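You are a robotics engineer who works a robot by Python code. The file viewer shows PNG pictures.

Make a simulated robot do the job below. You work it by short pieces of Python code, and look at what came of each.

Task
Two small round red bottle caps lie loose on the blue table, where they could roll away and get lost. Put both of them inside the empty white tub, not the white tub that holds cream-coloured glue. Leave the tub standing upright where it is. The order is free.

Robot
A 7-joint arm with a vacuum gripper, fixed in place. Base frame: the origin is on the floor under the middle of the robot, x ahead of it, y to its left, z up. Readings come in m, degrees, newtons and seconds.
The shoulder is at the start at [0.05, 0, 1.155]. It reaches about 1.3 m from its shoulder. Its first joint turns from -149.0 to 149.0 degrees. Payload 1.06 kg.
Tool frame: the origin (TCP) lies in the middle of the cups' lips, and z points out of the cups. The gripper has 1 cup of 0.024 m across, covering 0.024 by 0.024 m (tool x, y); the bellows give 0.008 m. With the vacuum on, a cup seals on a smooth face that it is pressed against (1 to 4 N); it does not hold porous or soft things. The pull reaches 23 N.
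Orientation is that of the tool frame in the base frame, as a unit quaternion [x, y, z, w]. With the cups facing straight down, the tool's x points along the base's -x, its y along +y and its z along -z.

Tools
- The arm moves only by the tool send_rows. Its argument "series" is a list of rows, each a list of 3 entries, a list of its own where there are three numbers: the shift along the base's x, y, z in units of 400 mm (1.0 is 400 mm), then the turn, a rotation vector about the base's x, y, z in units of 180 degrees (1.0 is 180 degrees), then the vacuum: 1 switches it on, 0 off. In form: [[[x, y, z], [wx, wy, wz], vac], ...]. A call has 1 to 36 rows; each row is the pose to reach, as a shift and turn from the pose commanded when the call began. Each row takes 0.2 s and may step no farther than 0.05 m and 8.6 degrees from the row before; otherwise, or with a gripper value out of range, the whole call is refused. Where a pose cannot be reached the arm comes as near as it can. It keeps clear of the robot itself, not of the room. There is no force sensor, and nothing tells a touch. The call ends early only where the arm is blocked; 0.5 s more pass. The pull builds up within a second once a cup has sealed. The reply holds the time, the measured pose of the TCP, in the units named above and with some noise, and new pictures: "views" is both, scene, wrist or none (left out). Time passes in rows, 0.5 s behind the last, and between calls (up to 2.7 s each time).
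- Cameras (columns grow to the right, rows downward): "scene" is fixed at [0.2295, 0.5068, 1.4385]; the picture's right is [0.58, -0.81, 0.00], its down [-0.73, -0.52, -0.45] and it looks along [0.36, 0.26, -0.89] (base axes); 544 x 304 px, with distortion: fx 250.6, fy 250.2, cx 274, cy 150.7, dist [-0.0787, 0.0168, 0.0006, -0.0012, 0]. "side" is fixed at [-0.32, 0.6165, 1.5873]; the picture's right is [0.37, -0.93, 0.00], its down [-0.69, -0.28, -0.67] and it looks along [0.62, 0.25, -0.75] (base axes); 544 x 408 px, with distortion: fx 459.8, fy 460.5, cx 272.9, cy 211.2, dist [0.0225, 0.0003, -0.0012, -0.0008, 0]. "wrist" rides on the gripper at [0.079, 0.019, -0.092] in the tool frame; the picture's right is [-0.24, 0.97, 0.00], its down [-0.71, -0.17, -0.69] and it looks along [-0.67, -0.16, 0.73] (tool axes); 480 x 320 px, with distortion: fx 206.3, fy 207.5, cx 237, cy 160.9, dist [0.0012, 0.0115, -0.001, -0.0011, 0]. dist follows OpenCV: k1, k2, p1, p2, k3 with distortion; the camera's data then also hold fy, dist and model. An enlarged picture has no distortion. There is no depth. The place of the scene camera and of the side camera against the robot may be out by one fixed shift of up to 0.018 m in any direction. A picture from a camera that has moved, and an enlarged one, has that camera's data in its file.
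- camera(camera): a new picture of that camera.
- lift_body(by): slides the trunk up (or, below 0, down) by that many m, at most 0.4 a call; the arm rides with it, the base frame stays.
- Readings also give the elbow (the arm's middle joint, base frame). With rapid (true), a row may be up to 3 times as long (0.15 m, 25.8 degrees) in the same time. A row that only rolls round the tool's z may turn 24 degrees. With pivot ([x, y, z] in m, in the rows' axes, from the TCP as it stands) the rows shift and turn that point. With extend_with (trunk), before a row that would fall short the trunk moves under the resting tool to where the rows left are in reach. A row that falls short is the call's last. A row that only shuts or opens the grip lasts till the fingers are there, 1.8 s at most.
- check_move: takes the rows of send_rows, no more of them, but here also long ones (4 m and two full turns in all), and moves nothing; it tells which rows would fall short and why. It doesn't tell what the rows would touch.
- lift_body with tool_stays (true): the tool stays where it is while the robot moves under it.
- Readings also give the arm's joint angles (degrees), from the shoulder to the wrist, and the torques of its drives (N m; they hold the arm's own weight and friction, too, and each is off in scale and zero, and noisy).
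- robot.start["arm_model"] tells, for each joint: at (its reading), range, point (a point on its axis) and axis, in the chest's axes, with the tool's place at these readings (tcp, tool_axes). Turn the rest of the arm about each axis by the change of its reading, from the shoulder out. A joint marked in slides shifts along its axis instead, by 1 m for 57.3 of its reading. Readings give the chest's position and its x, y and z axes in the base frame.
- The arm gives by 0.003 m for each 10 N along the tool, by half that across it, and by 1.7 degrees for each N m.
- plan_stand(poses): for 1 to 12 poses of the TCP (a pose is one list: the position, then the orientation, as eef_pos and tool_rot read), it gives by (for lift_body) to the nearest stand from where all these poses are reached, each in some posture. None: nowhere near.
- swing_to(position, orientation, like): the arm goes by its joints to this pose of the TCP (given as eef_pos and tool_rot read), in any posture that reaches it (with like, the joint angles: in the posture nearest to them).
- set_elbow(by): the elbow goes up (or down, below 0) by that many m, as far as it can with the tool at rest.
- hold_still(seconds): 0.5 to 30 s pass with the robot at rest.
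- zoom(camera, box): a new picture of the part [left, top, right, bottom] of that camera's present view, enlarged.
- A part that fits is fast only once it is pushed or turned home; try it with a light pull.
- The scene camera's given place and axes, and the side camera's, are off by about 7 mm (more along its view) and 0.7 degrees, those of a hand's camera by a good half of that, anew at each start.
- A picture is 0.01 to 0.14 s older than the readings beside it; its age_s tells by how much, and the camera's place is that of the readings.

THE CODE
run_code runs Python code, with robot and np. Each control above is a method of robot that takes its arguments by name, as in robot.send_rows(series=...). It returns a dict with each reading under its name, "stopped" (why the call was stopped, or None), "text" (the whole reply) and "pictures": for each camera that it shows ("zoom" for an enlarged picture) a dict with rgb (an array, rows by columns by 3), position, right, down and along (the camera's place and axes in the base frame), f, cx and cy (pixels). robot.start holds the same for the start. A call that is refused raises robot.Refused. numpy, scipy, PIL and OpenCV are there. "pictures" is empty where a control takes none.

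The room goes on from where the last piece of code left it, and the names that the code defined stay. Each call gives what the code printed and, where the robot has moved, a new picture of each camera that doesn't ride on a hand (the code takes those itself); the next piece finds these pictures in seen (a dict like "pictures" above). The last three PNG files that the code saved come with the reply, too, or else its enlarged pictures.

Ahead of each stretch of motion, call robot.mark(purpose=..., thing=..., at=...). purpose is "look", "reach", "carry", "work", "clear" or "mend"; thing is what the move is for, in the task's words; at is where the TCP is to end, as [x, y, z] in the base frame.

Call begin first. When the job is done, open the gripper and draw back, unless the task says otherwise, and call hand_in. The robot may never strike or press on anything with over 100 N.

Request:
begin()

```text
The code runs in /workdir/runs/start0.
clock: 0.0
eef_pos: [0.436, 0.5166, 1.1343]
tool_rot: [0.0, 1.0, 0.0, 0.0]
joint angles: [-53.3, 105.0, 5.6, 5.1, 0.0, -105.0, 53.3]
joint torques: [-0.11, 19.1, 9.55, 6.82, -0.26, -0.15, 0.14]
elbow: [0.3784, 0.4385, 1.3008]
trunk travel left (down, up): [-0.65, 0.06]
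chest position: [0.0007, 0.0007, 1.1556]
chest axes: [[1.0, 0.0, 0.0], [0.0, 1.0, -0.0001], [0.0, 0.0001, 1.0]]
at 0 s; pictures: scene, side
```

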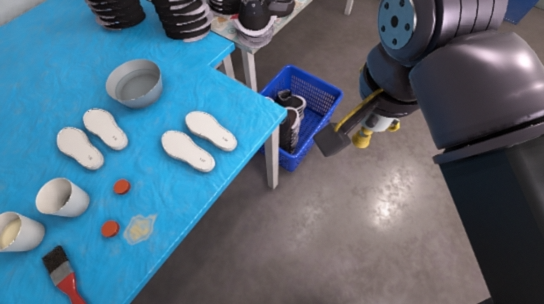

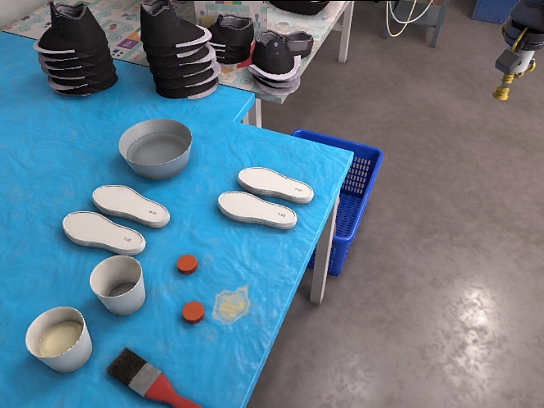

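```python
import pprint
for k,v in robot.start.items():
    if k!='pictures': print(k, v)
for k,v in robot.start['pictures'].items():
    print(k, {a:b for a,b in v.items() if a!='rgb'})
from PIL import Image
z1=robot.zoom(camera='scene', box=[0,150,180,270])
z2=robot.zoom(camera='side', box=[60,230,240,350])
w=robot.camera(camera='wrist')
for n,z in (('z1',z1),('z2',z2),('w',w)):
    for k,v in z['pictures'].items():
        print(n,k,v['rgb'].shape,{a:b for a,b in v.items() if a!='rgb'})
        Image.fromarray(v['rgb']).save(n+'.png')
```

```text
stopped None
text clock: 0.0
eef_pos: [0.436, 0.5166, 1.1343]
tool_rot: [0.0, 1.0, 0.0, 0.0]
joint angles: [-53.3, 105.0, 5.6, 5.1, 0.0, -105.0, 53.3]
joint torques: [-0.11, 19.1, 9.55, 6.82, -0.26, -0.15, 0.14]
elbow: [0.3784, 0.4385, 1.3008]
trunk travel left (down, up): [-0.65, 0.06]
chest position: [0.0007, 0.0007, 1.1556]
chest axes: [[1.0, 0.0, 0.0], [0.0, 1.0, -0.0001], [0.0, 0.0001, 1.0]]
clock 0.0
eef_pos [0.436, 0.5166, 1.1343]
tool_rot [0.0, 1.0, 0.0, 0.0]
joint angles [-53.3, 105.0, 5.6, 5.1, 0.0, -105.0, 53.3]
joint torques [-0.11, 19.1, 9.55, 6.82, -0.26, -0.15, 0.14]
elbow [0.3784, 0.4385, 1.3008]
trunk travel left (down, up) [-0.65, 0.06]
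chest position [0.0007, 0.0007, 1.1556]
chest axes [[1.0, 0.0, 0.0], [0.0, 1.0, -0.0001], [0.0, 0.0001, 1.0]]
arm_model {'at': [-53.32, 104.95, 5.57, 5.15, 0.0, -104.95, 53.32], 'range': [[-147.0, 147.0], [38.0, 138.0], [0.0, 18.0], [0.0, 18.0], [-164.0, 164.0], [-115.0, 115.0], [-172.0, 172.0]], 'point': [[0.05, -0.0002, -0.1299], [0.05, -0.0002, 0.0001], [0.3138, 0.354, 0.1181], [0.3772, 0.4391, 0.1464], [0.3772, 0.4391, 0.1464], [0.4349, 0.5166, 0.1722], [0.4349, 0.5166, 0.1072]], 'axis': [[0.0, 0.0001, -1.0], [0.802, -0.5973, -0.0001], [0.5771, 0.7748, 0.2581], [0.5771, 0.7748, 0.2581], [0.5771, 0.7748, 0.2581], [0.802, -0.5973, -0.0001], [0.0, 0.0001, -1.0]], 'slides': [False, False, True, True, False, False, False], 'tcp': [0.4349, 0.5166, -0.0208], 'tool_axes': [[-1.0, 0.0, 0.0], [0.0, 1.0, 0.0001], [0.0, 0.0001, -1.0]]}
scene {'position': array([0.2295, 0.5068, 1.4385]), 'right': array([ 0.5834, -0.8122,  0.    ]), 'down': array([-0.7263, -0.5218, -0.4475]), 'along': array([ 0.3634,  0.2611, -0.8943]), 'f': 250.6, 'cx': 274.0, 'cy': 150.7, 'fy': 250.2, 'dist': array([-0.0787,  0.0168,  0.0006, -0.0012,  0.    ]), 'model': 'radial', 'age_s': 0.099}
wrist {'position': array([0.3573, 0.5359, 1.2249]), 'right': array([ 0.2352,  0.972 , -0.0019]), 'down': array([ 0.7084, -0.17  ,  0.6849]), 'along': array([ 0.6655, -0.1624, -0.7285]), 'f': 206.3, 'cx': 237.0, 'cy': 160.9, 'fy': 207.5, 'dist': array([ 0.0012,  0.0115, -0.001 , -0.0011,  0.    ]), 'model': 'radial', 'age_s': 0.048}
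side {'position': array([-0.32  ,  0.6165,  1.5873]), 'right': array([ 0.373 , -0.9278,  0.    ]), 'down': array([-0.6926, -0.2785, -0.6654]), 'along': array([ 0.6174,  0.2482, -0.7465]), 'f': 459.8, 'cx': 272.9, 'cy': 211.2, 'fy': 460.5, 'dist': array([ 0.0225,  0.0003, -0.0012, -0.0008,  0.    ]), 'model': 'radial', 'age_s': 0.07}
z1 zoom (307, 544, 3) {'position': array([0.2295, 0.5068, 1.4385]), 'right': array([ 0.5834, -0.8122,  0.    ]), 'down': array([-0.7263, -0.5218, -0.4475]), 'along': array([ 0.3634,  0.2611, -0.8943]), 'f': 588.9, 'cx': 707.1, 'cy': 2.2, 'age_s': 0.099}
z2 zoom (410, 544, 3) {'position': array([-0.32  ,  0.6165,  1.5873]), 'right': array([ 0.373 , -0.9278,  0.    ]), 'down': array([-0.6926, -0.2785, -0.6654]), 'along': array([ 0.6174,  0.2482, -0.7465]), 'f': 1398.6, 'cx': 643.6, 'cy': -34.3, 'age_s': 0.07}
w wrist (320, 480, 3) {'position': array([0.3573, 0.5359, 1.2249]), 'right': array([ 0.2352,  0.972 , -0.0019]), 'down': array([ 0.7084, -0.17  ,  0.6849]), 'along': array([ 0.6655, -0.1624, -0.7285]), 'f': 206.3, 'cx': 237.0, 'cy': 160.9, 'fy': 207.5, 'dist': array([ 0.0012,  0.0115, -0.001 , -0.0011,  0.    ]), 'model': 'radial', 'age_s': 0.048}
at 0 s; pictures: z1.png, z2.png, w.png
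```

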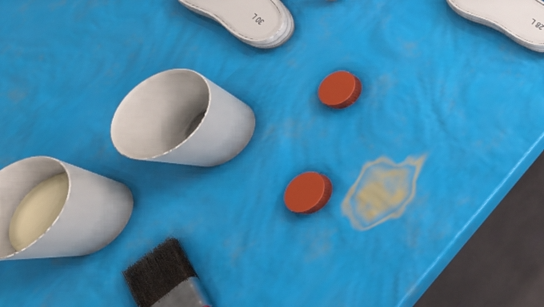

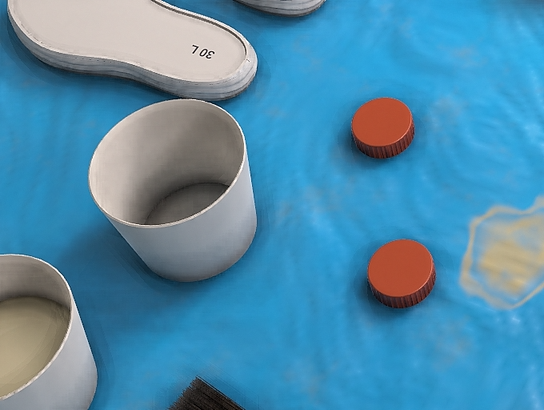

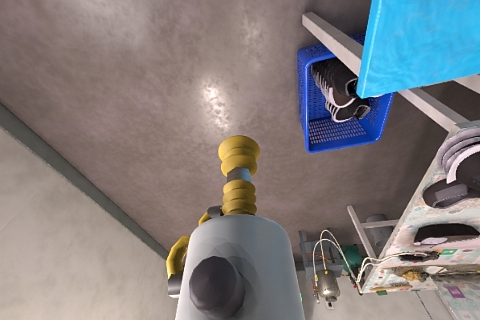

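```python
import cv2
def Z(cam,box,name=None):
    z=robot.zoom(camera=cam, box=box)['pictures']['zoom']
    if name: Image.fromarray(z['rgb']).save(name+'.png')
    return z
a1=Z('scene',[80,165,160,245],'a1')
a2=Z('side',[150,240,240,330],'a2')
a3=Z('side',[75,240,165,330],'a3')
a4=Z('scene',[25,160,105,240])
def ray(p,u,v):
    if 'dist' in p:
        K=np.array([[p['f'],0,p['cx']],[0,p.get('fy',p['f']),p['cy']],[0,0,1]])
        x,y=cv2.undistortPoints(np.array([[[u,v]]],float),K,np.array(p['dist']))[0,0]
    else:
        x,y=(u-p['cx'])/p['f'],(v-p['cy'])/p.get('fy',p['f'])
    d=p['along']+x*p['right']+y*p['down']
    return np.array(p['position']),d/np.linalg.norm(d)
def tri(rs):
    A=np.zeros((3,3));b=np.zeros(3)
    for o,d in rs:
        M=np.eye(3)-np.outer(d,d);A+=M;b+=M@o
    X=np.linalg.solve(A,b)
    return X,[np.linalg.norm((np.eye(3)-np.outer(d,d))@(X-o)) for o,d in rs]
def onz(p,u,v,z):
    o,d=ray(p,u,v);return o+d*(z-o[2])/d[2]
def proj(p,X):
    r=np.array(X)-p['position'];x=r@p['right']/(r@p['along']);y=r@p['down']/(r@p['along'])
    if 'dist' in p:
        k1,k2,p1,p2,k3=p['dist'];r2=x*x+y*y;s=1+k1*r2+k2*r2*r2+k3*r2**3
        x,y=x*s+2*p1*x*y+p2*(r2+2*x*x),y*s+p1*(r2+2*y*y)+2*p2*x*y
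    return np.array([p['f']*x+p['cx'],p.get('fy',p['f'])*y+p['cy']])
for a in (a1,a2,a3,a4): print(a['rgb'].shape,a['f'],a['cx'],a['cy'])
```

```text
(307, 544, 3) 906.9 850.6 -52.7
(410, 544, 3) 2098.5 626.7 -131.4
(410, 544, 3) 2100.4 967.3 -131.1
(307, 544, 3) 890.2 1056.9 -34.0
at 0 s; pictures: a1.png, a2.png, a3.png
```

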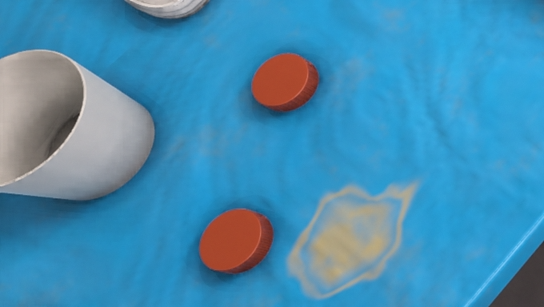

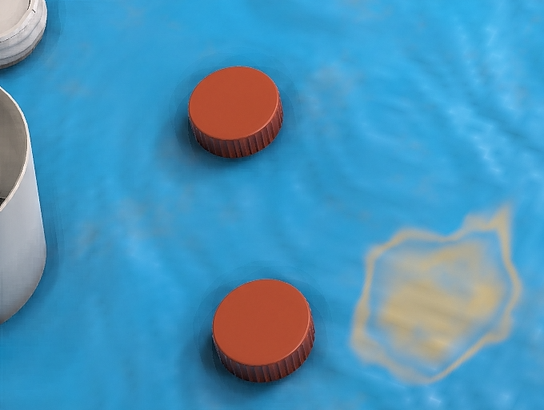

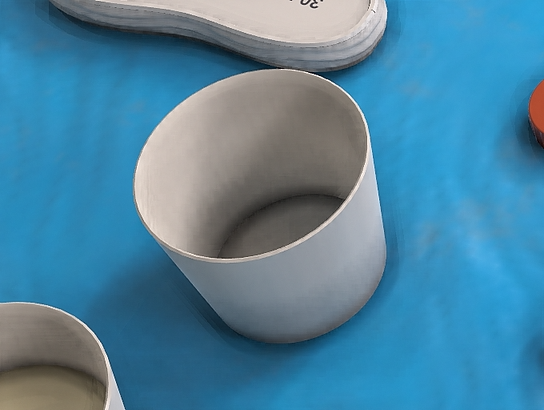

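```python
cA,e=tri([ray(a1,280,80),ray(a2,234,103)]);print('capA',cA,e)
cB,e=tri([ray(a1,230,240),ray(a2,261.5,322)]);print('capB',cB,e)
for c,pts in ((cA,[(189,107),(279,99),(234,67),(234,140)]),(cB,[(213,328),(310,316),(262,279),(262,365)])):
    P=np.array([onz(a2,u,v,c[2]) for u,v in pts]);print(np.linalg.norm(P-c,axis=1))
Image.fromarray(cv2.resize(a4['rgb'],None,fx=2,fy=2,interpolation=cv2.INTER_CUBIC)).save('a4.png')
Image.fromarray(cv2.resize(a3['rgb'],None,fx=2,fy=2,interpolation=cv2.INTER_CUBIC)).save('a3.png')
```

```text
capA [0.15257448 1.00644049 0.75728293] [np.float64(0.004912263049615705), np.float64(0.004912263049615903)]
capB [0.05311418 0.93728837 0.7576357 ] [np.float64(0.004791749400150239), np.float64(0.004791749400150398)]
[0.02514847 0.01906582 0.02683396 0.01680851]
[0.02486305 0.01887479 0.02644687 0.01718351]
at 0 s; pictures: a4.png, a3.png
```

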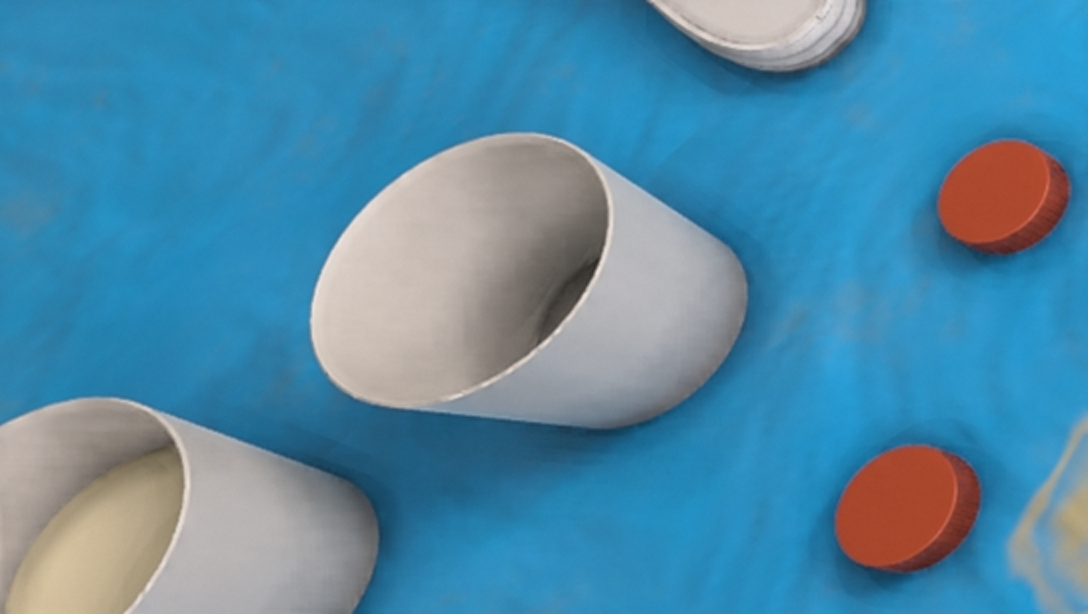

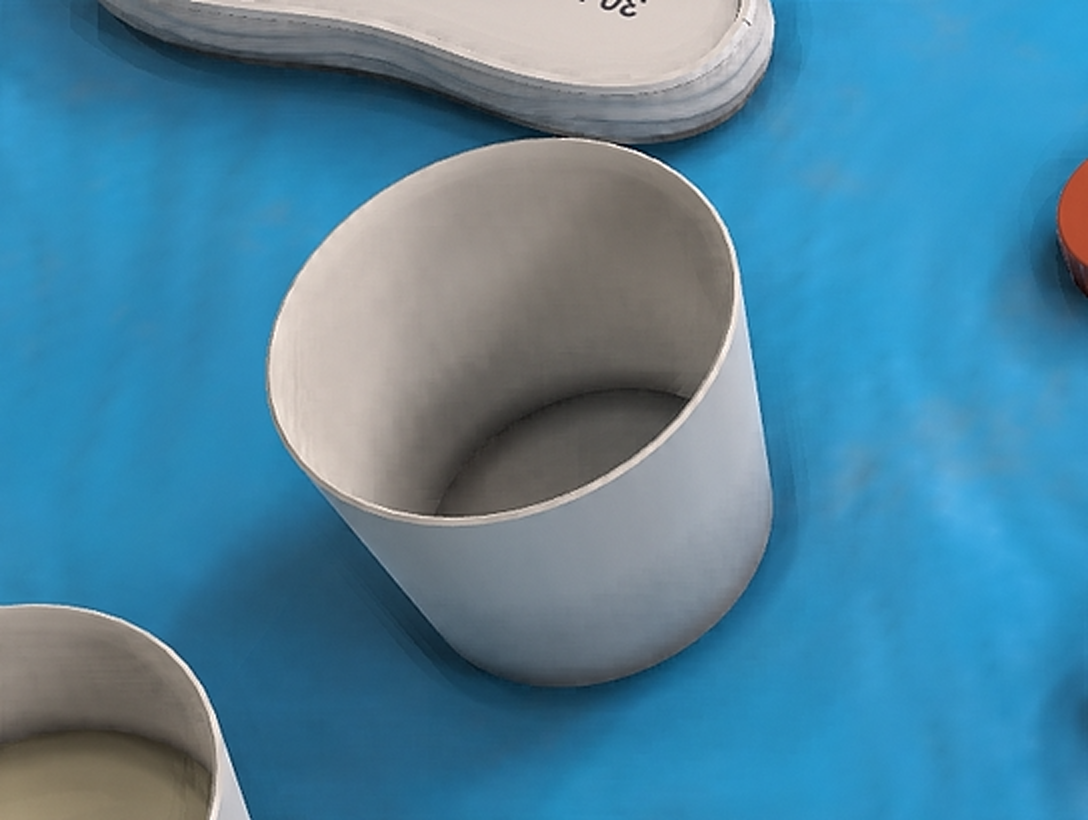

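```python
from scipy.optimize import least_squares
rim4=np.array([(311,320),(330,255),(380,193),(450,148),(520,133),(575,147),(605,185),(608,235),(585,295),(540,347),(480,387),(410,408),(350,395),(320,360)])/2
rim3=np.array([(267,370),(290,290),(360,210),(450,160),(560,138),(650,155),(715,205),(740,280),(725,365),(670,440),(580,497),(460,525),(360,510),(290,450)])/2
def circ(p,pts,z):
    P=np.array([onz(p,u,v,z)[:2] for u,v in pts])
    r=least_squares(lambda q:np.linalg.norm(P-q[:2],axis=1)-q[2],[*P.mean(0),0.05])
    return r.x,np.std(r.fun)
for z in (0.82,0.83,0.84,0.85,0.86):
    print(z,circ(a4,rim4,z),circ(a3,rim3,z))
foot4=np.array([(735,255),(747,295),(735,340),(700,385),(650,418),(610,428)])/2
foot3=np.array([(772,520),(755,580),(710,635),(640,675),(560,687),(490,672)])/2
for z in (0.735,0.745,0.755):
    print(z,circ(a4,foot4,z),circ(a3,foot3,z))
# table corner in three cameras
S=robot.start['pictures']
t1=Z('scene',[255,90,315,140],'t1');t2=Z('side',[320,125,380,185],'t2');t3=Z('wrist',[330,65,400,125],'t3')
print(robot.plan_stand(poses=[[*cA,0,1,0,0],[*cB,0,1,0,0],[0.08,1.08,0.78,0,1,0,0]]))
```

```text
0.82 (array([0.03121748, 1.08659845, 0.0492229 ]), np.float64(0.00043734070249368517)) (array([0.03988849, 1.09590356, 0.05024109]), np.float64(0.000287772437555121))
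0.83 (array([0.03442334, 1.07722418, 0.04842706]), np.float64(0.0004302697129626798)) (array([0.03519817, 1.08965564, 0.04958632]), np.float64(0.00028402198222403054))
0.84 (array([0.0376292 , 1.06784991, 0.04763122]), np.float64(0.00042319872343164674)) (array([0.03050784, 1.08340771, 0.04893154]), np.float64(0.0002802715268929374))
0.85 (array([0.04083506, 1.05847564, 0.04683538]), np.float64(0.0004161277339006115)) (array([0.02581752, 1.07715978, 0.04827676]), np.float64(0.00027652107156184673))
0.86 (array([0.04404092, 1.04910138, 0.04603953]), np.float64(0.0004090567443696178)) (array([0.0211272 , 1.07091185, 0.04762198]), np.float64(0.00027277061623073173))
0.735 (array([0.03114832, 1.08628473, 0.04011118]), np.float64(0.00013311966620328368)) (array([0.03832549, 1.09409564, 0.03896476]), np.float64(0.00022407625071471903))
0.745 (array([0.03396781, 1.07804757, 0.03954101]), np.float64(0.00013122741792741496)) (array([0.03412127, 1.08849203, 0.03850759]), np.float64(0.000221447173503485))
0.755 (array([0.03678731, 1.0698104 , 0.03897085]), np.float64(0.00012933516965159595)) (array([0.02991706, 1.08288842, 0.03805041]), np.float64(0.00021881809629226612))
{'stopped': None, 'text': 'by: None', 'by': None, 'pictures': {}}
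at 0 s; pictures: scene, side, t1.png, t2.png, t3.png
```

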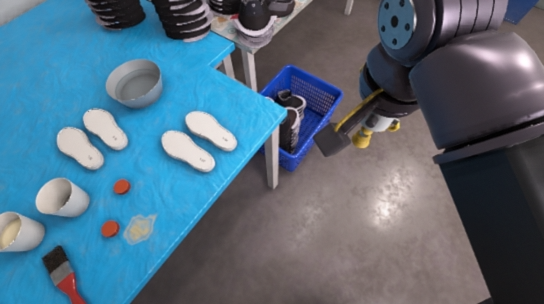

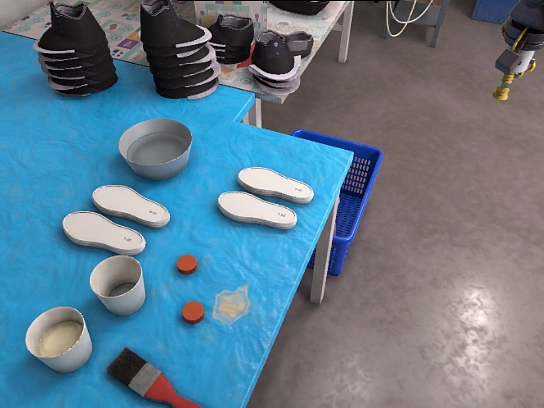

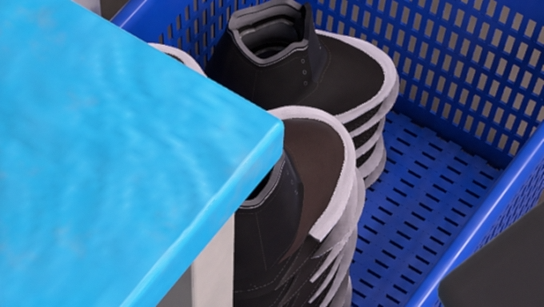

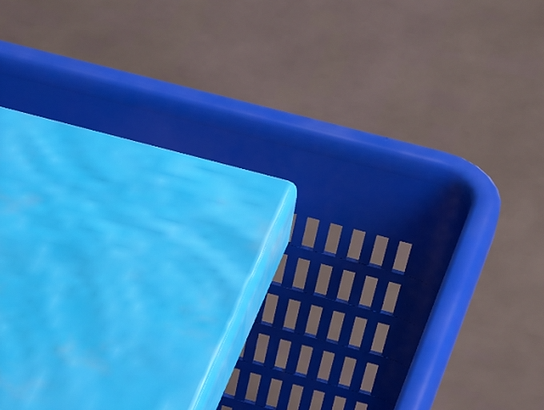

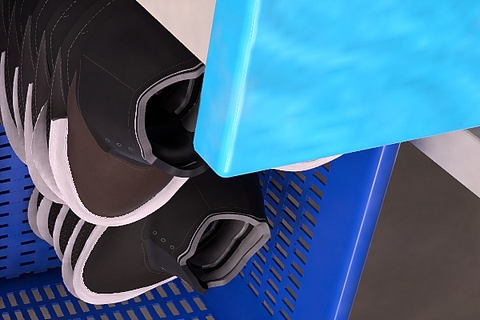

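```python
print(tri([ray(t1,282,123),ray(t2,294,183)]),tri([ray(t1,282,123),ray(t2,294,183),ray(t3,226,177)]),tri([ray(t1,282,123),ray(t3,226,177)]),tri([ray(t2,294,183),ray(t3,226,177)]))
for p in ([*cA],[*cB],[0.035,1.08,0.78],[0.035,1.08,0.88],[0.035,1.06,0.78]):
    print(p,robot.plan_stand(poses=[[*map(float,p),0,1,0,0]])['text'])
p0=np.array(robot.start['eef_pos'])
for p in ([*cA],[*cB],[0.035,1.08,0.78],[0.035,1.08,0.88]):
    print(p,robot.check_move(series=[[list((np.array(p)-p0)/0.4),[0,0,0],0]])['text'])
```

```text
(array([0.66763498, 0.77011351, 0.73895421]), [np.float64(0.003359709165294254), np.float64(0.0033597091652942564)]) (array([0.65620397, 0.76945559, 0.75316089]), [np.float64(0.007747712128307398), np.float64(0.00199195343429282), np.float64(0.0066807402969703104)]) (array([0.58669832, 0.71988034, 0.86493142]), [np.float64(0.00035794273321148977), np.float64(0.0003579427332114244)]) (array([0.65261021, 0.77211407, 0.7570328 ]), [np.float64(0.0028660481915495253), np.float64(0.0028660481915495383)])
[np.float64(0.15257447712001604), np.float64(1.0064404883586475), np.float64(0.7572829290294751)] by: -0.1
[np.float64(0.053114181724783056), np.float64(0.9372883742433572), np.float64(0.7576356979925243)] by: -0.1
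[0.035, 1.08, 0.78] by: None
[0.035, 1.08, 0.88] by: None
[0.035, 1.06, 0.78] by: None
[np.float64(0.15257447712001604), np.float64(1.0064404883586475), np.float64(0.7572829290294751)] every row is in reach
[np.float64(0.053114181724783056), np.float64(0.9372883742433572), np.float64(0.7576356979925243)] every row is in reach
[0.035, 1.08, 0.78] every row is in reach
[0.035, 1.08, 0.88] every row is in reach
at 0 s; pictures: scene, side
```

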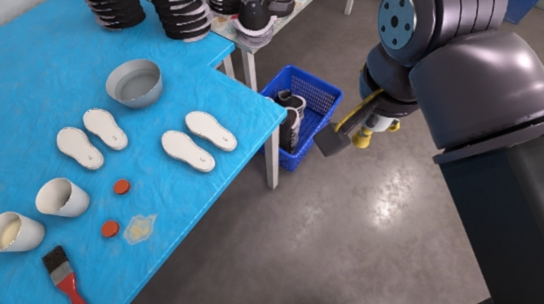

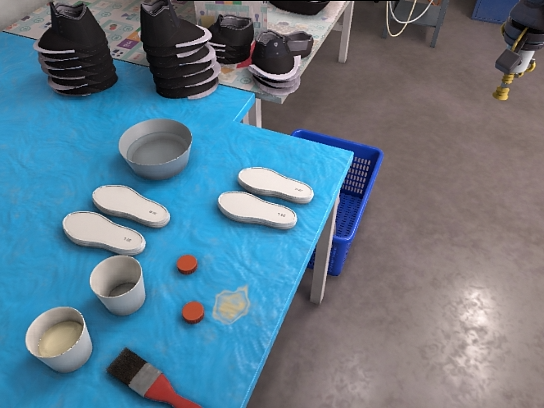

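```python
g1=Z('scene',[300,50,440,170],'g1');g2=Z('side',[460,0,544,110],'g2')
for g in (g1,g2):
    print([proj(g,p0+[0,0,h]).round() for h in (0,0.02,0.04,0.06,0.08,0.1,0.15)], proj(g,S['wrist']['position']))
```

```text
[array([224., 225.]), array([235., 207.]), array([247., 187.]), array([260., 164.]), array([275., 138.]), array([292., 109.]), array([347.,  14.])] [154.50587983 227.32506574]
[array([329., 355.]), array([345., 316.]), array([362., 276.]), array([380., 234.]), array([398., 191.]), array([417., 146.]), array([468.,  24.])] [345.36731047 253.97823826]
at 0 s; pictures: g1.png, g2.png
```

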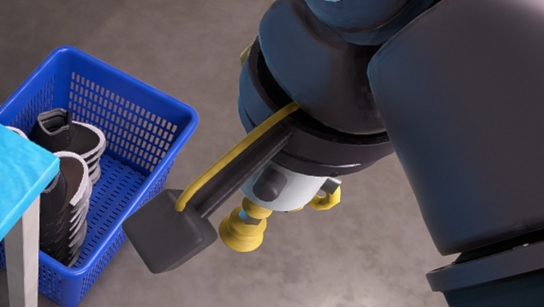

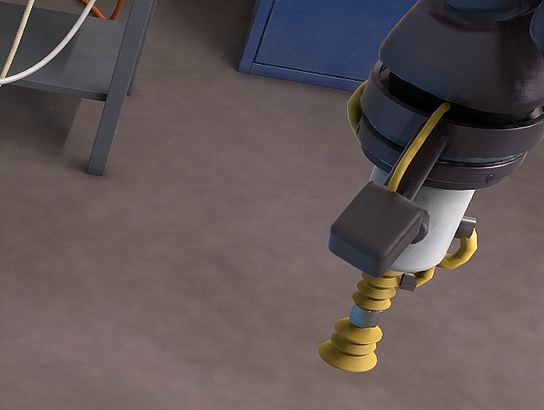

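```python
h1=Z('scene',[345,120,385,160],'h1');h2=Z('side',[480,70,530,110],'h2')
print(tri([ray(g1,241,233),ray(g2,348,353)]),p0)
th=np.linspace(0,2*np.pi,60)
for n,g in (('h1',h1),('h2',h2)):
    im=g['rgb'].copy()
    for t in th:
        u,v=proj(g,p0+0.012*np.array([np.cos(t),np.sin(t),0]));cv2.circle(im,(int(u),int(v)),1,(255,0,0),-1)
    print(proj(g,p0))
    Image.fromarray(im).save(n+'.png')
```

```text
(array([0.43595145, 0.50794711, 1.13653316]), [np.float64(0.0015567022834388356), np.float64(0.0015567022834387162)]) [0.436  0.5166 1.1343]
[184.28713185 133.46952116]
[172.0810217  260.13582571]
at 0 s; pictures: h1.png, h2.png
```

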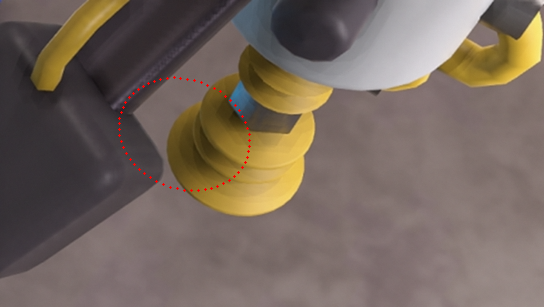

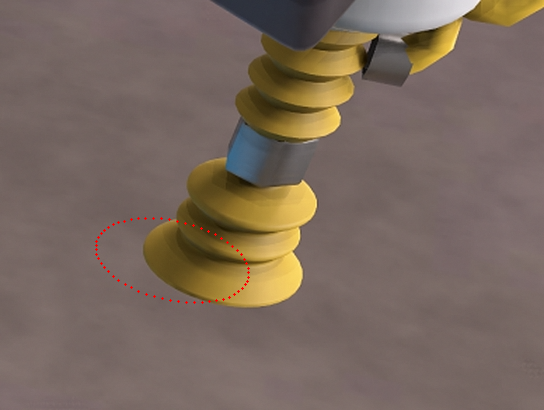

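```python
for p in ([0.035,1.092,0.78],[0.035,1.10,0.78],[0.035,1.105,0.78],[0.035,1.11,0.78],[0.035,1.12,0.78],[0.035,1.10,0.88],[0.035,1.11,0.88]):
    print(p,robot.check_move(series=[[list((np.array(p)-p0)/0.4),[0,0,0],0]])['text'])
```

```text
[0.035, 1.092, 0.78] every row is in reach
[0.035, 1.1, 0.78] would fall short: row 1 (row 1: joint 3, 4 at its end (1 is at the shoulder); short by 0.004 m and 0.0 degrees; the last pose is in reach with the trunk moved by -0.05 m; with extend_with the robot looks for a place from which the rows are in reach)
[0.035, 1.105, 0.78] would fall short: row 1 (row 1: joint 3, 4 at its end (1 is at the shoulder); short by 0.01 m and 0.0 degrees; the last pose is in reach with the trunk moved by -0.1 m; with extend_with the robot looks for a place from which the rows are in reach)
[0.035, 1.11, 0.78] would fall short: row 1 (row 1: joint 3, 4 at its end (1 is at the shoulder); short by 0.015 m and 0.0 degrees; no clear posture reaches the last pose from here; with extend_with the robot looks for a place from which the rows are in reach)
[0.035, 1.12, 0.78] would fall short: row 1 (row 1: joint 3, 4 at its end (1 is at the shoulder); short by 0.029 m and 0.0 degrees; no clear posture reaches the last pose from here; with extend_with the robot looks for a place from which the rows are in reach)
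[0.035, 1.1, 0.88] every row is in reach
[0.035, 1.11, 0.88] every row is in reach
at 0 s; pictures: scene, side
```

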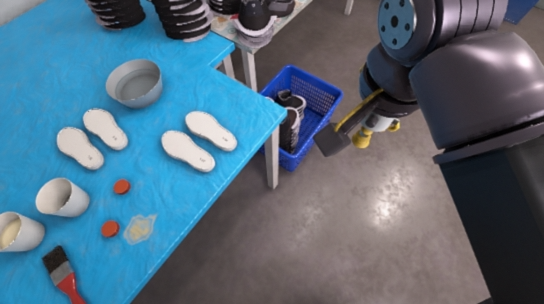

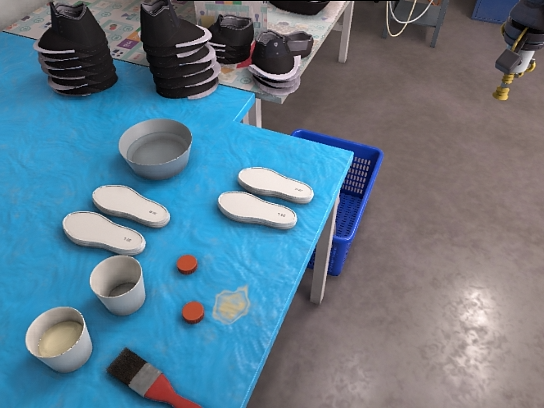

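```python
def show(r):
    print({k:r.get(k) for k in ('stopped','clock','eef_pos','tool_rot','joint angles','joint torques','chest position')})
def path_rows(start,pts,vac,step=0.045,ease=True,minrows=2):
    P=np.array([start]+list(pts),float)
    s=np.r_[0,np.cumsum(np.linalg.norm(np.diff(P,axis=0),axis=1))];L=s[-1]
    n=minrows
    while True:
        t=np.arange(n+1)/n
        if ease:
            w=np.minimum(1,np.minimum(np.arange(n)+0.6,n-np.arange(n)-0.4)/2.6);q=np.r_[0,np.cumsum(w)]/w.sum()*L
        else: q=t*L
        if np.diff(q).max()<=step: break
        n+=1
    return [np.array([np.interp(x,s,P[:,i]) for i in range(3)]) for x in q[1:]]
def send(ps,vac,views='none'):
    global cmd
    vs=vac if isinstance(vac,list) else [vac]*len(ps)
    r=robot.send_rows(series=[[[float(x) for x in (p-cmd)/0.4],[0,0,0],v] for p,v in zip(ps,vs)],views=views)
    cmd=np.array(ps[-1]);show(r);print('cmd',cmd)
    return r
def bez(P,n=40):
    P=np.array(P,float);out=[]
    for t in np.linspace(0,1,n)[1:]:
        Q=P.copy()
        while len(Q)>1: Q=Q[:-1]*(1-t)+Q[1:]*t
        out.append(Q[0])
    return out
hB=np.array([0.053,0.946,0.825])
robot.mark(purpose='reach',thing='red bottle cap',at=hB.tolist())
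r=robot.lift_body(by=-0.12);show(r)
cmd=np.array(r['eef_pos'])
r=send(path_rows(cmd,bez([cmd,[0.10,0.90,0.93],hB]),0),0,'wrist')
wB=r['pictures']['wrist'];rB=r
Image.fromarray(cv2.resize(wB['rgb'],None,fx=2,fy=2,interpolation=cv2.INTER_CUBIC)).save('wB.png')
b1=Z('scene',[70,165,150,245],'b1');b2=Z('side',[150,240,240,330],'b2')
```

```text
{'stopped': None, 'clock': 2.0, 'eef_pos': [0.4345, 0.5175, 1.0145], 'tool_rot': [0.0, 1.0, 0.0, 0.0], 'joint angles': [-53.3, 105.0, 5.6, 5.2, 0.0, -105.0, 53.3], 'joint torques': [0.12, 18.59, 9.26, 6.68, -0.3, -0.05, 0.14], 'chest position': [-0.0002, 0.0007, 1.0356]}
{'stopped': None, 'clock': 5.7, 'eef_pos': [0.0534, 0.9458, 0.8236], 'tool_rot': [0.0, 1.0, -0.001, 0.0], 'joint angles': [-89.8, 88.9, 13.5, 13.2, 0.0, -88.9, 89.8], 'joint torques': [0.09, 28.39, -0.6, -0.37, -0.19, -0.09, 0.1], 'chest position': [-0.0002, 0.0008, 1.0355]}
cmd [0.053 0.946 0.825]
at 6 s; pictures: scene, side, wB.png, b1.png, b2.png
```

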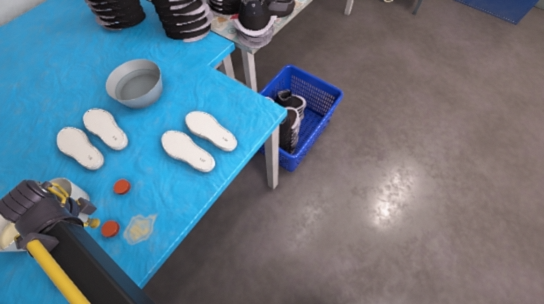

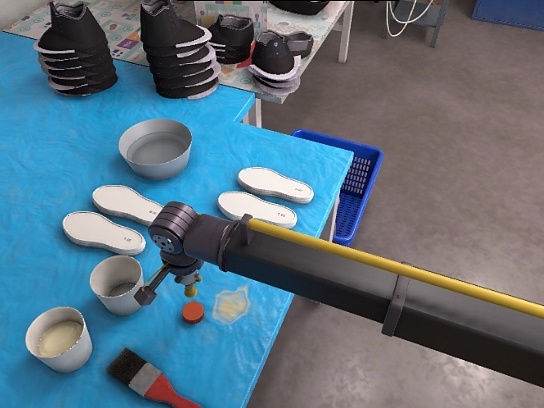

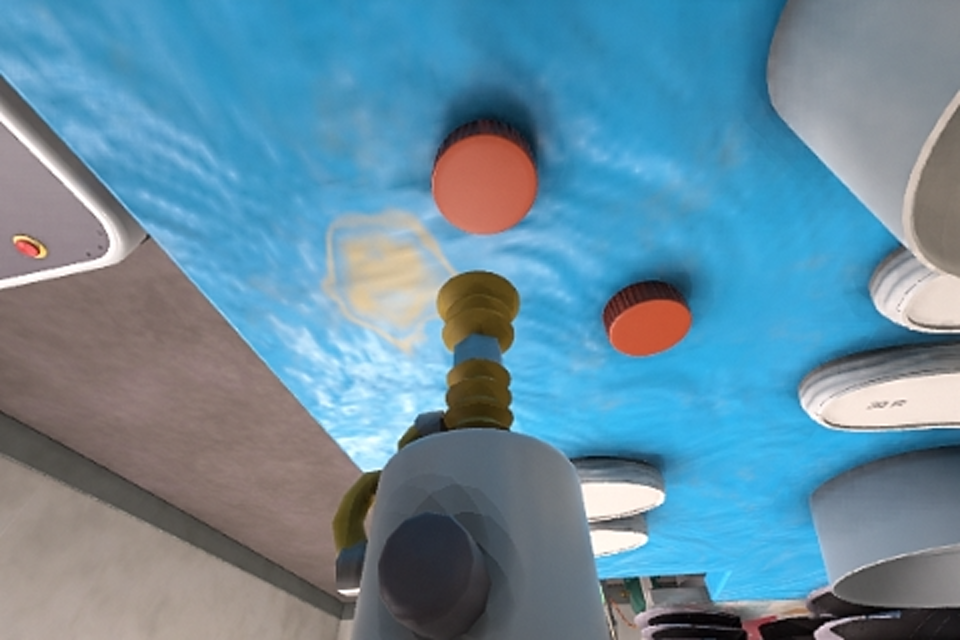

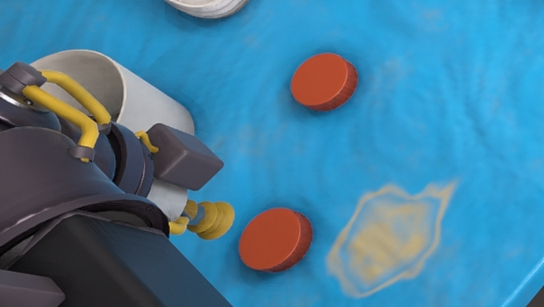

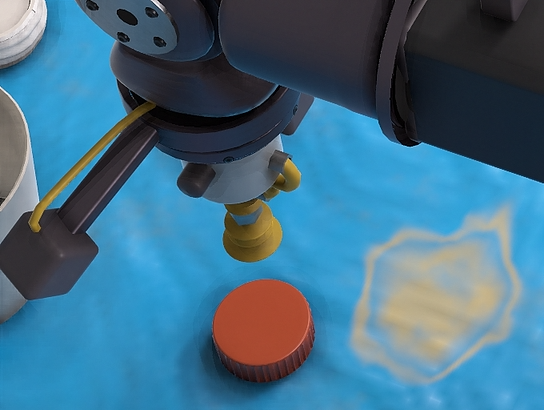

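```python
pB=np.array(rB['eef_pos'])
c1=Z('scene',[80,210,125,240],'c1');c2=Z('side',[170,280,215,325],'c2');c3=Z('wrist',[190,50,300,180],'c3')
for n,g in (('c1',c1),('c2',c2),('c3',c3)):
    im=g['rgb'].copy()
    for t in th:
        u,v=proj(g,pB+0.012*np.array([np.cos(t),np.sin(t),0]));cv2.circle(im,(int(round(u)),int(round(v))),1,(255,0,0),-1)
    print(proj(g,pB))
    Image.fromarray(cv2.resize(im,None,fx=2,fy=2,interpolation=cv2.INTER_CUBIC)).save(n+'.png')
print(tri([ray(b1,185,160),ray(b2,295,115)])[0]-pB)
```

```text
[150.27920189 107.51399629]
[213.44926439 123.96165   ]
[214.46363312 258.46403365]
[ 0.03215366 -0.01977771  0.06601524]
at 6 s; pictures: c1.png, c2.png, c3.png
```

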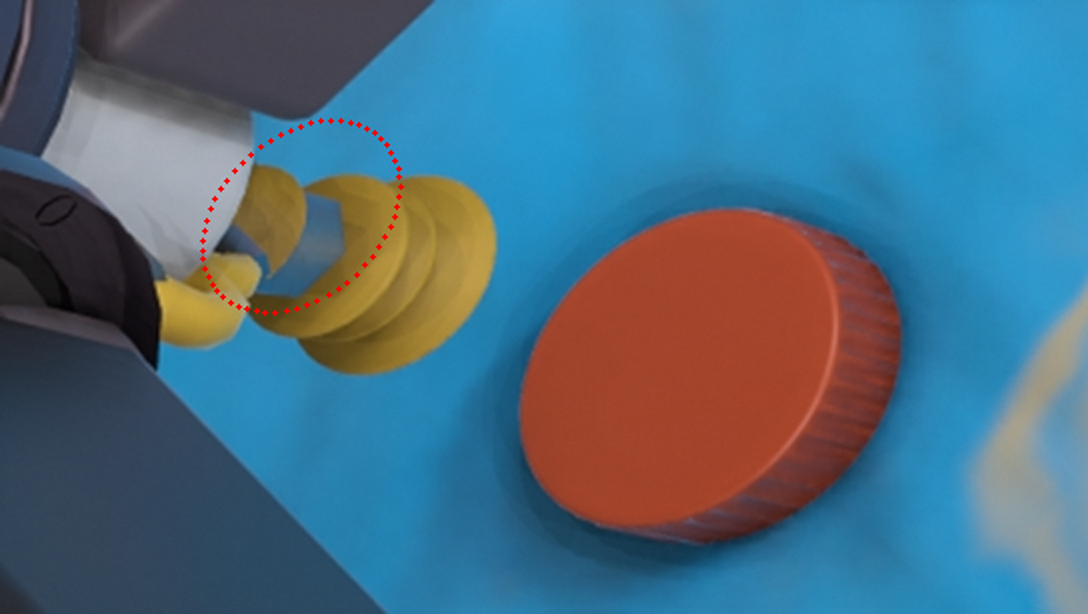

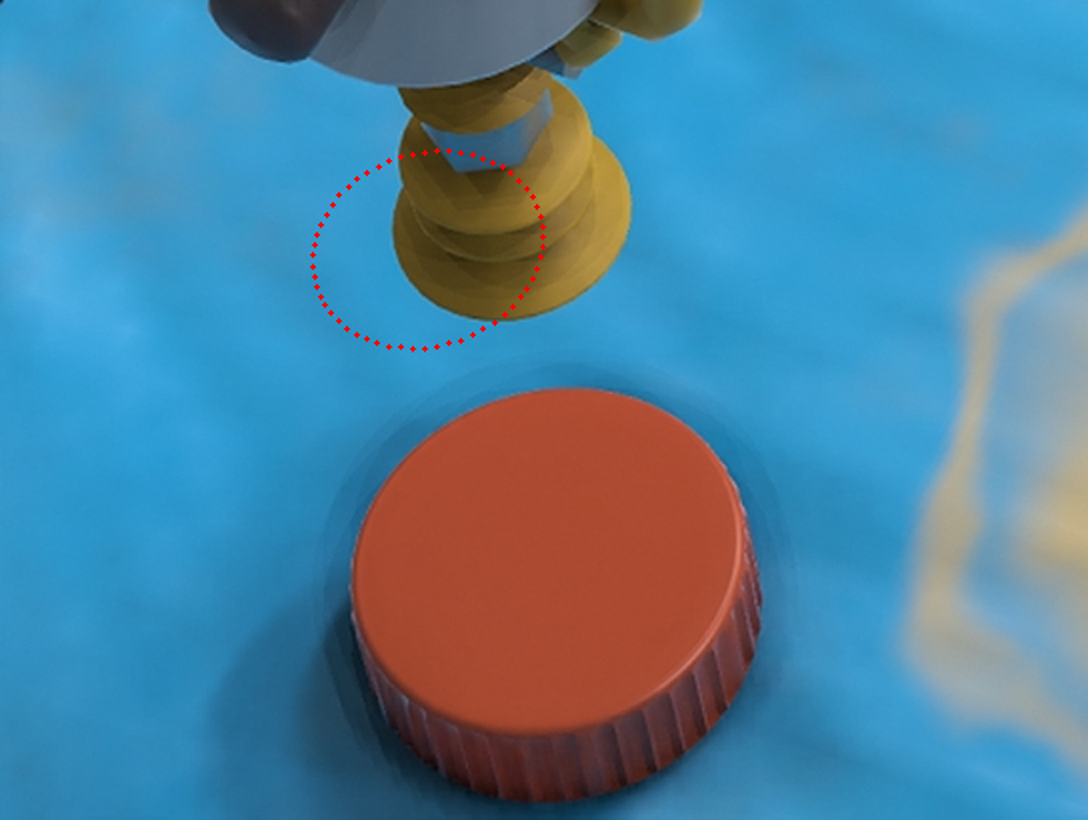

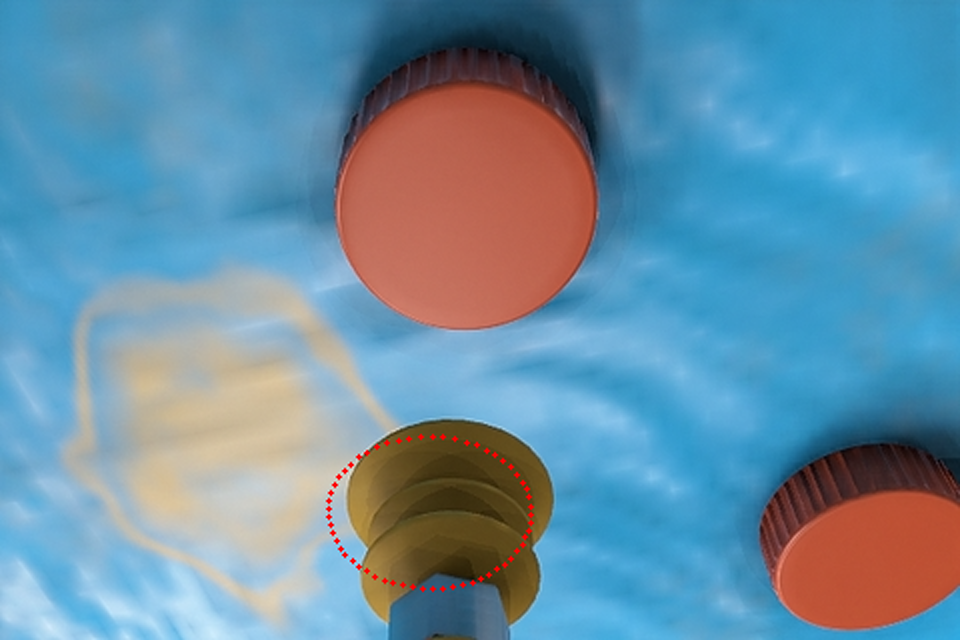

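```python
from scipy.spatial.transform import Rotation as Ro
def h(a): return (np.array(a,float)+0.5)/2-0.5
obs=[] # (cam, picture, circle name, pts)
obs+=[('scene',c1,'cup1',h([(496,245),(480,196),(435,175),(470,312),(420,358),(365,375),(315,360)])),
('side',c2,'cup1',h([(393,232),(410,280),(450,310),(500,321),(560,308),(610,268),(632,205),(618,160)])),
('wrist',c3,'cup1',h([(347,497),(365,455),(400,430),(450,419),(500,429),(540,460),(553,497)])),
('scene',h1,'cup0',np.array([(167,145),(180,182),(210,206),(247,216),(285,204),(304,172),(178,116)],float)),
('side',h2,'cup0',np.array([(143,252),(160,280),(200,299),(248,307),(285,298),(302,275),(160,225)],float)),
('scene',c1,'B',h([(520,410),(545,325),(620,245),(725,209),(800,232),(838,315),(812,405),(740,485),(630,527),(550,495)])),
('side',c2,'B',h([(353,585),(385,490),(470,413),(570,388),(670,410),(730,470),(743,530),(715,625),(640,700),(520,735),(420,705),(370,650)])),
('wrist',c3,'B',h([(337,210),(360,140),(410,95),(467,82),(530,99),(578,145),(596,210),(575,275),(525,318),(465,329),(400,313),(355,270)])),
('wrist',c3,'A',h([(776,572),(800,528),(850,499),(905,490),(950,503),(790,605),(850,628),(910,622),(950,605)])),
('side',a2,'A',np.array([(189,107),(279,99),(234,67),(234,140),(200,81),(268,76),(268,125),(200,131)],float)),
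('scene',a4,'rim',rim4),('side',a3,'rim',rim3),('scene',a4,'foot',foot4),('side',a3,'foot',foot3),
('wrist',wB,'rim',h([(958,95),(935,130),(915,175),(903,215),(905,242),(925,265),(955,279)])),
('wrist',wB,'foot',h([(785,2),(773,35),(767,70),(772,103)]))]
# automatic edge of cap A's top in the scene picture
cs=Z('scene',[105,172,140,200],'cs');cw=Z('wrist',[290,130,360,190],'cw');cd=Z('side',[170,250,205,280],'cd')
```

```text
at 6 s; pictures: cs.png, cw.png, cd.png
```

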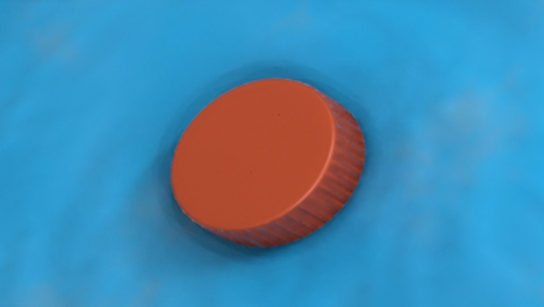

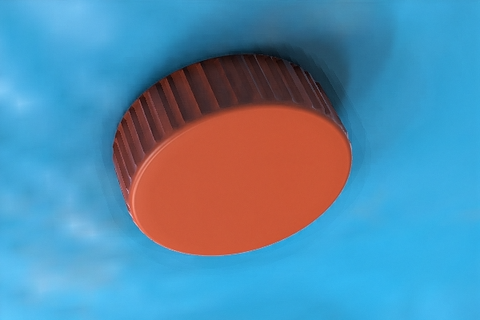

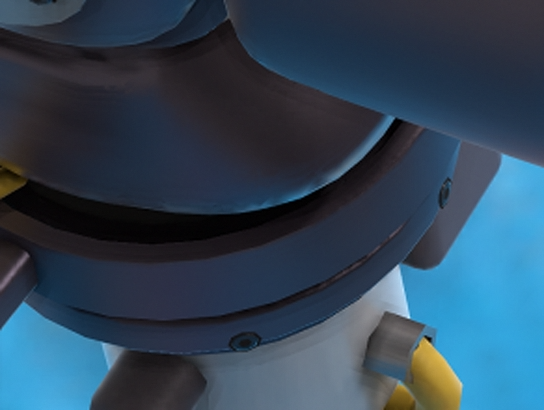

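```python
obs+=[('scene',cs,'A',np.array([(171,177),(186,131),(225,94),(275,79),(315,90),(335,128),(322,175),(282,213),(226,231),(186,215)],float)),
('wrist',cw,'A',np.array([(130,203),(143,163),(185,126),(265,104),(325,117),(352,155),(335,203),(285,238),(210,255),(150,240)],float))]
cups={'cup0':p0,'cup1':pB}
def adj(p,e):
    R=Ro.from_rotvec(e[3:6]).as_matrix();q=dict(p)
    q['position']=p['position']+e[:3]
    for k in ('right','down','along'): q[k]=R@p[k]
    return q
def unpack(x):
    sh=x[18:21]
    E={'scene':x[0:6]+np.r_[sh,0,0,0],'side':x[6:12]+np.r_[sh,0,0,0],'wrist':x[12:18]}
    y=x[21:]
    C={'A':(y[0],y[1],y[4],y[5]),'B':(y[2],y[3],y[4],y[5]),'rim':(y[6],y[7],y[8],y[9]),'foot':(y[6],y[7],y[10],y[11])}
    for k,v in cups.items(): C[k]=(*v,y[12])
    return E,C
def res(x,verbose=False):
    E,C=unpack(x);out=[]
    for cam,p,n,pts in obs:
        q=adj(p,E[cam]);c=C[n]
        P=np.array([onz(q,u,v,c[2])[:2] for u,v in pts])
        d=np.linalg.norm(P-c[:2],axis=1)-c[3]
        if verbose: print(cam,n,np.round(np.sqrt((d**2).mean())*1e3,2))
        out+=list(d/(0.0005 if n not in('foot','cup0') else 0.001))
    out+=list(x[0:3]/0.005)+list(x[3:6]/0.008)+list(x[6:9]/0.005)+list(x[9:12]/0.008)+list(x[12:15]/0.003)+list(x[15:18]/0.005)+list(x[18:21]/0.01)
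    return np.array(out)
x0=np.r_[np.zeros(21),0.152,1.015,0.053,0.946,0.755,0.022,0.034,1.09,0.83,0.049,0.742,0.039,0.012]
sol=least_squares(res,x0,x_scale=0.01);res(sol.x,True)
E,C=unpack(sol.x)
np.set_printoptions(precision=4,suppress=True)
print(E);print({k:np.array(v) for k,v in C.items()})
print(np.sqrt(np.diag(np.linalg.inv(sol.jac.T@sol.jac)))[21:])
```

```text
scene cup1 0.23
side cup1 0.17
wrist cup1 0.09
scene cup0 0.16
side cup0 0.19
scene B 0.19
side B 0.3
wrist B 0.2
wrist A 1.01
side A 0.31
scene rim 0.36
side rim 0.36
scene foot 0.42
side foot 0.52
wrist rim 0.32
wrist foot 0.28
scene A 0.24
wrist A 0.26
{'scene': array([ 0.0011,  0.0058, -0.0018,  0.012 ,  0.0029,  0.0019]), 'side': array([-0.0059,  0.0064,  0.0021, -0.0018,  0.0004,  0.0031]), 'wrist': array([-0.001 , -0.0012,  0.0033, -0.0076,  0.001 , -0.0028])}
{'A': array([0.1494, 1.0193, 0.756 , 0.0216]), 'B': array([0.0498, 0.9495, 0.756 , 0.0216]), 'rim': array([0.0296, 1.0987, 0.8265, 0.0497]), 'foot': array([0.0296, 1.0987, 0.7411, 0.0398]), 'cup0': array([0.436 , 0.5166, 1.1343, 0.0125]), 'cup1': array([0.0534, 0.9458, 0.8236, 0.0125])}
[0.0004 0.0005 0.0003 0.0003 0.0005 0.0001 0.0004 0.0005 0.0006 0.0001
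 0.0016 0.0008 0.0001]
at 6 s; pictures: none, as the robot has not moved
```

```python
gB=np.array([0.0496,0.9496,0.7530])
robot.mark(purpose='reach',thing='red bottle cap',at=gB.tolist())
ps=[np.array(p) for p in ([0.0515,0.9475,0.812],[0.0500,0.9492,0.792],[*gB[:2],0.774],[*gB[:2],0.762],[*gB[:2],0.756],gB)]
r=send(ps,[0,0,0,0,1,1],'wrist')
d1=Z('scene',[85,210,130,240],'d1');d2=Z('side',[170,285,215,330],'d2');d3=Z('wrist',[190,100,290,190],'d3')
print(r['text'])
```

```text
{'stopped': None, 'clock': 7.1, 'eef_pos': [0.0491, 0.9502, 0.7556], 'tool_rot': [0.0, 1.0, 0.001, 0.001], 'joint angles': [-90.0, 84.8, 13.7, 13.4, -0.1, -84.7, 90.0], 'joint torques': [0.07, -1.68, -1.46, -0.11, -0.44, -0.39, 0.11], 'chest position': [0.0009, -0.0004, 1.0353]}
cmd [0.0496 0.9496 0.753 ]
clock: 7.1
eef_pos: [0.0491, 0.9502, 0.7556]
tool_rot: [0.0, 1.0, 0.001, 0.001]
joint angles: [-90.0, 84.8, 13.7, 13.4, -0.1, -84.7, 90.0]
joint torques: [0.07, -1.68, -1.46, -0.11, -0.44, -0.39, 0.11]
elbow: [0.0469, 0.847, 0.9574]
joints allow a turn about the tool's z of: [80.0, -260.0]
trunk travel left (down, up): [-0.53, 0.18]
chest position: [0.0009, -0.0004, 1.0353]
chest axes: [[1.0, 0.0001, 0.0001], [-0.0001, 1.0, 0.0005], [-0.0001, -0.0005, 1.0]]
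at 7 s; pictures: scene, side, d1.png, d2.png, d3.png
```

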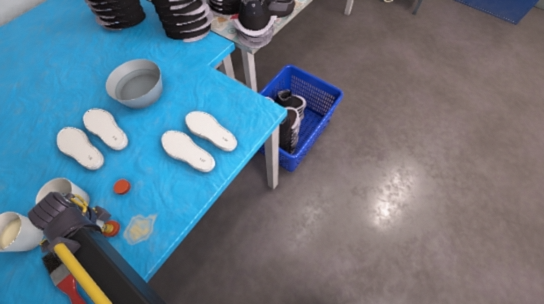

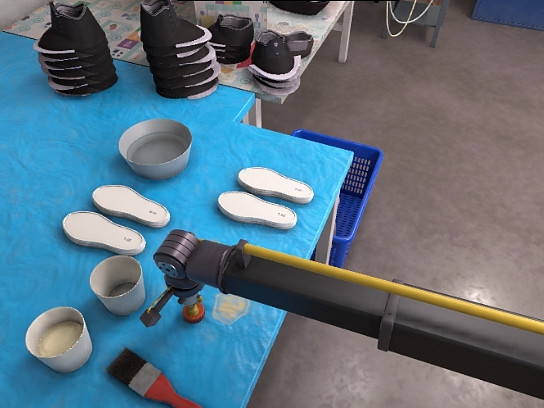

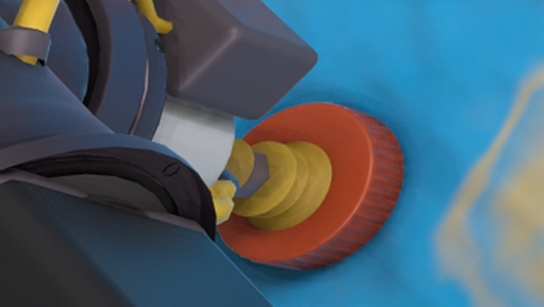

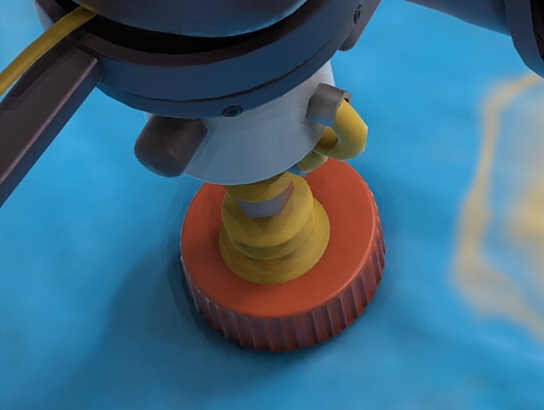

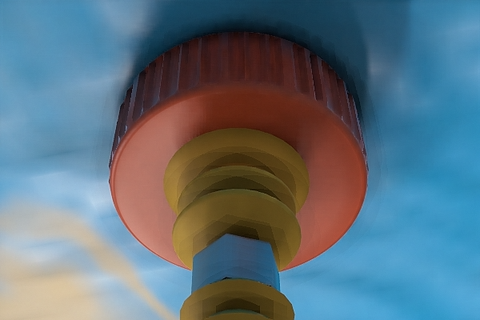

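```python
pG=np.array(r['eef_pos'])
def rel(p,cam,u,v,tcp):
    o,d=ray(adj(p,E[cam]),u,v);return o-tcp,d
print('box inner low',tri([rel(d1,'scene',255,118,pG),rel(cd,'side',425,268,pB)]))
print('box outer low',tri([rel(d1,'scene',318,55,pG),rel(cd,'side',500,155,pB)]))
print('hose',tri([rel(d2,'side',345,152,pG),rel(g2,'side',455,265,p0)]))
print('knob',tri([rel(d2,'side',155,155,pG),rel(g1,'scene',268,187,p0)]))
for a,b in (((375,277),(28,300)),((330,248),(0,268)),((420,230),(70,293)),((420,230),(98,250))):
    print('cam box',tri([rel(g2,'side',*a,p0),rel(b2,'side',*b,pB)]))
rimG=np.array([(26,340),(40,316),(62,307),(80,315),(85,330),(73,349),(50,358),(32,353)],float)
print('glue tub',circ(adj(S['side'],E['side']),rimG,0.8265))
print(robot.check_move(series=[[list((np.array(p)-cmd)/0.4),[0,0,0],1] for p in ([0.05,0.96,0.87],[0.03,1.098,0.87],[0.03,1.098,0.775])])['text'])
```

```text
box inner low (array([ 0.0205, -0.0137,  0.0544]), [np.float64(0.0006977002701502779), np.float64(0.0006977002701502952)])
box outer low (array([ 0.0407, -0.0144,  0.0551]), [np.float64(0.00043979960890918094), np.float64(0.0004397996089091992)])
hose (array([ 0.0003, -0.0255,  0.0519]), [np.float64(0.0001669753581623066), np.float64(0.00016697535816231768)])
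knob (array([-0.0284, -0.0006,  0.0807]), [np.float64(0.00036871451505963033), np.float64(0.0003687145150596272)])
cam box (array([-0.1038,  0.0184,  0.098 ]), [np.float64(0.0024292050898565057), np.float64(0.0024292050898565487)])
cam box (array([-0.0965,  0.0352,  0.1007]), [np.float64(0.0008196330679518887), np.float64(0.000819633067951826)])
cam box (array([-0.098 ,  0.0049,  0.112 ]), [np.float64(0.003403957832924007), np.float64(0.003403957832923967)])
cam box (array([-0.0781,  0.005 ,  0.1045]), [np.float64(0.00033150948479063186), np.float64(0.00033150948479063186)])
glue tub (array([-0.1107,  1.1275,  0.0496]), np.float64(0.0012384674935505783))
every row is in reach
at 7 s; pictures: scene, side
```

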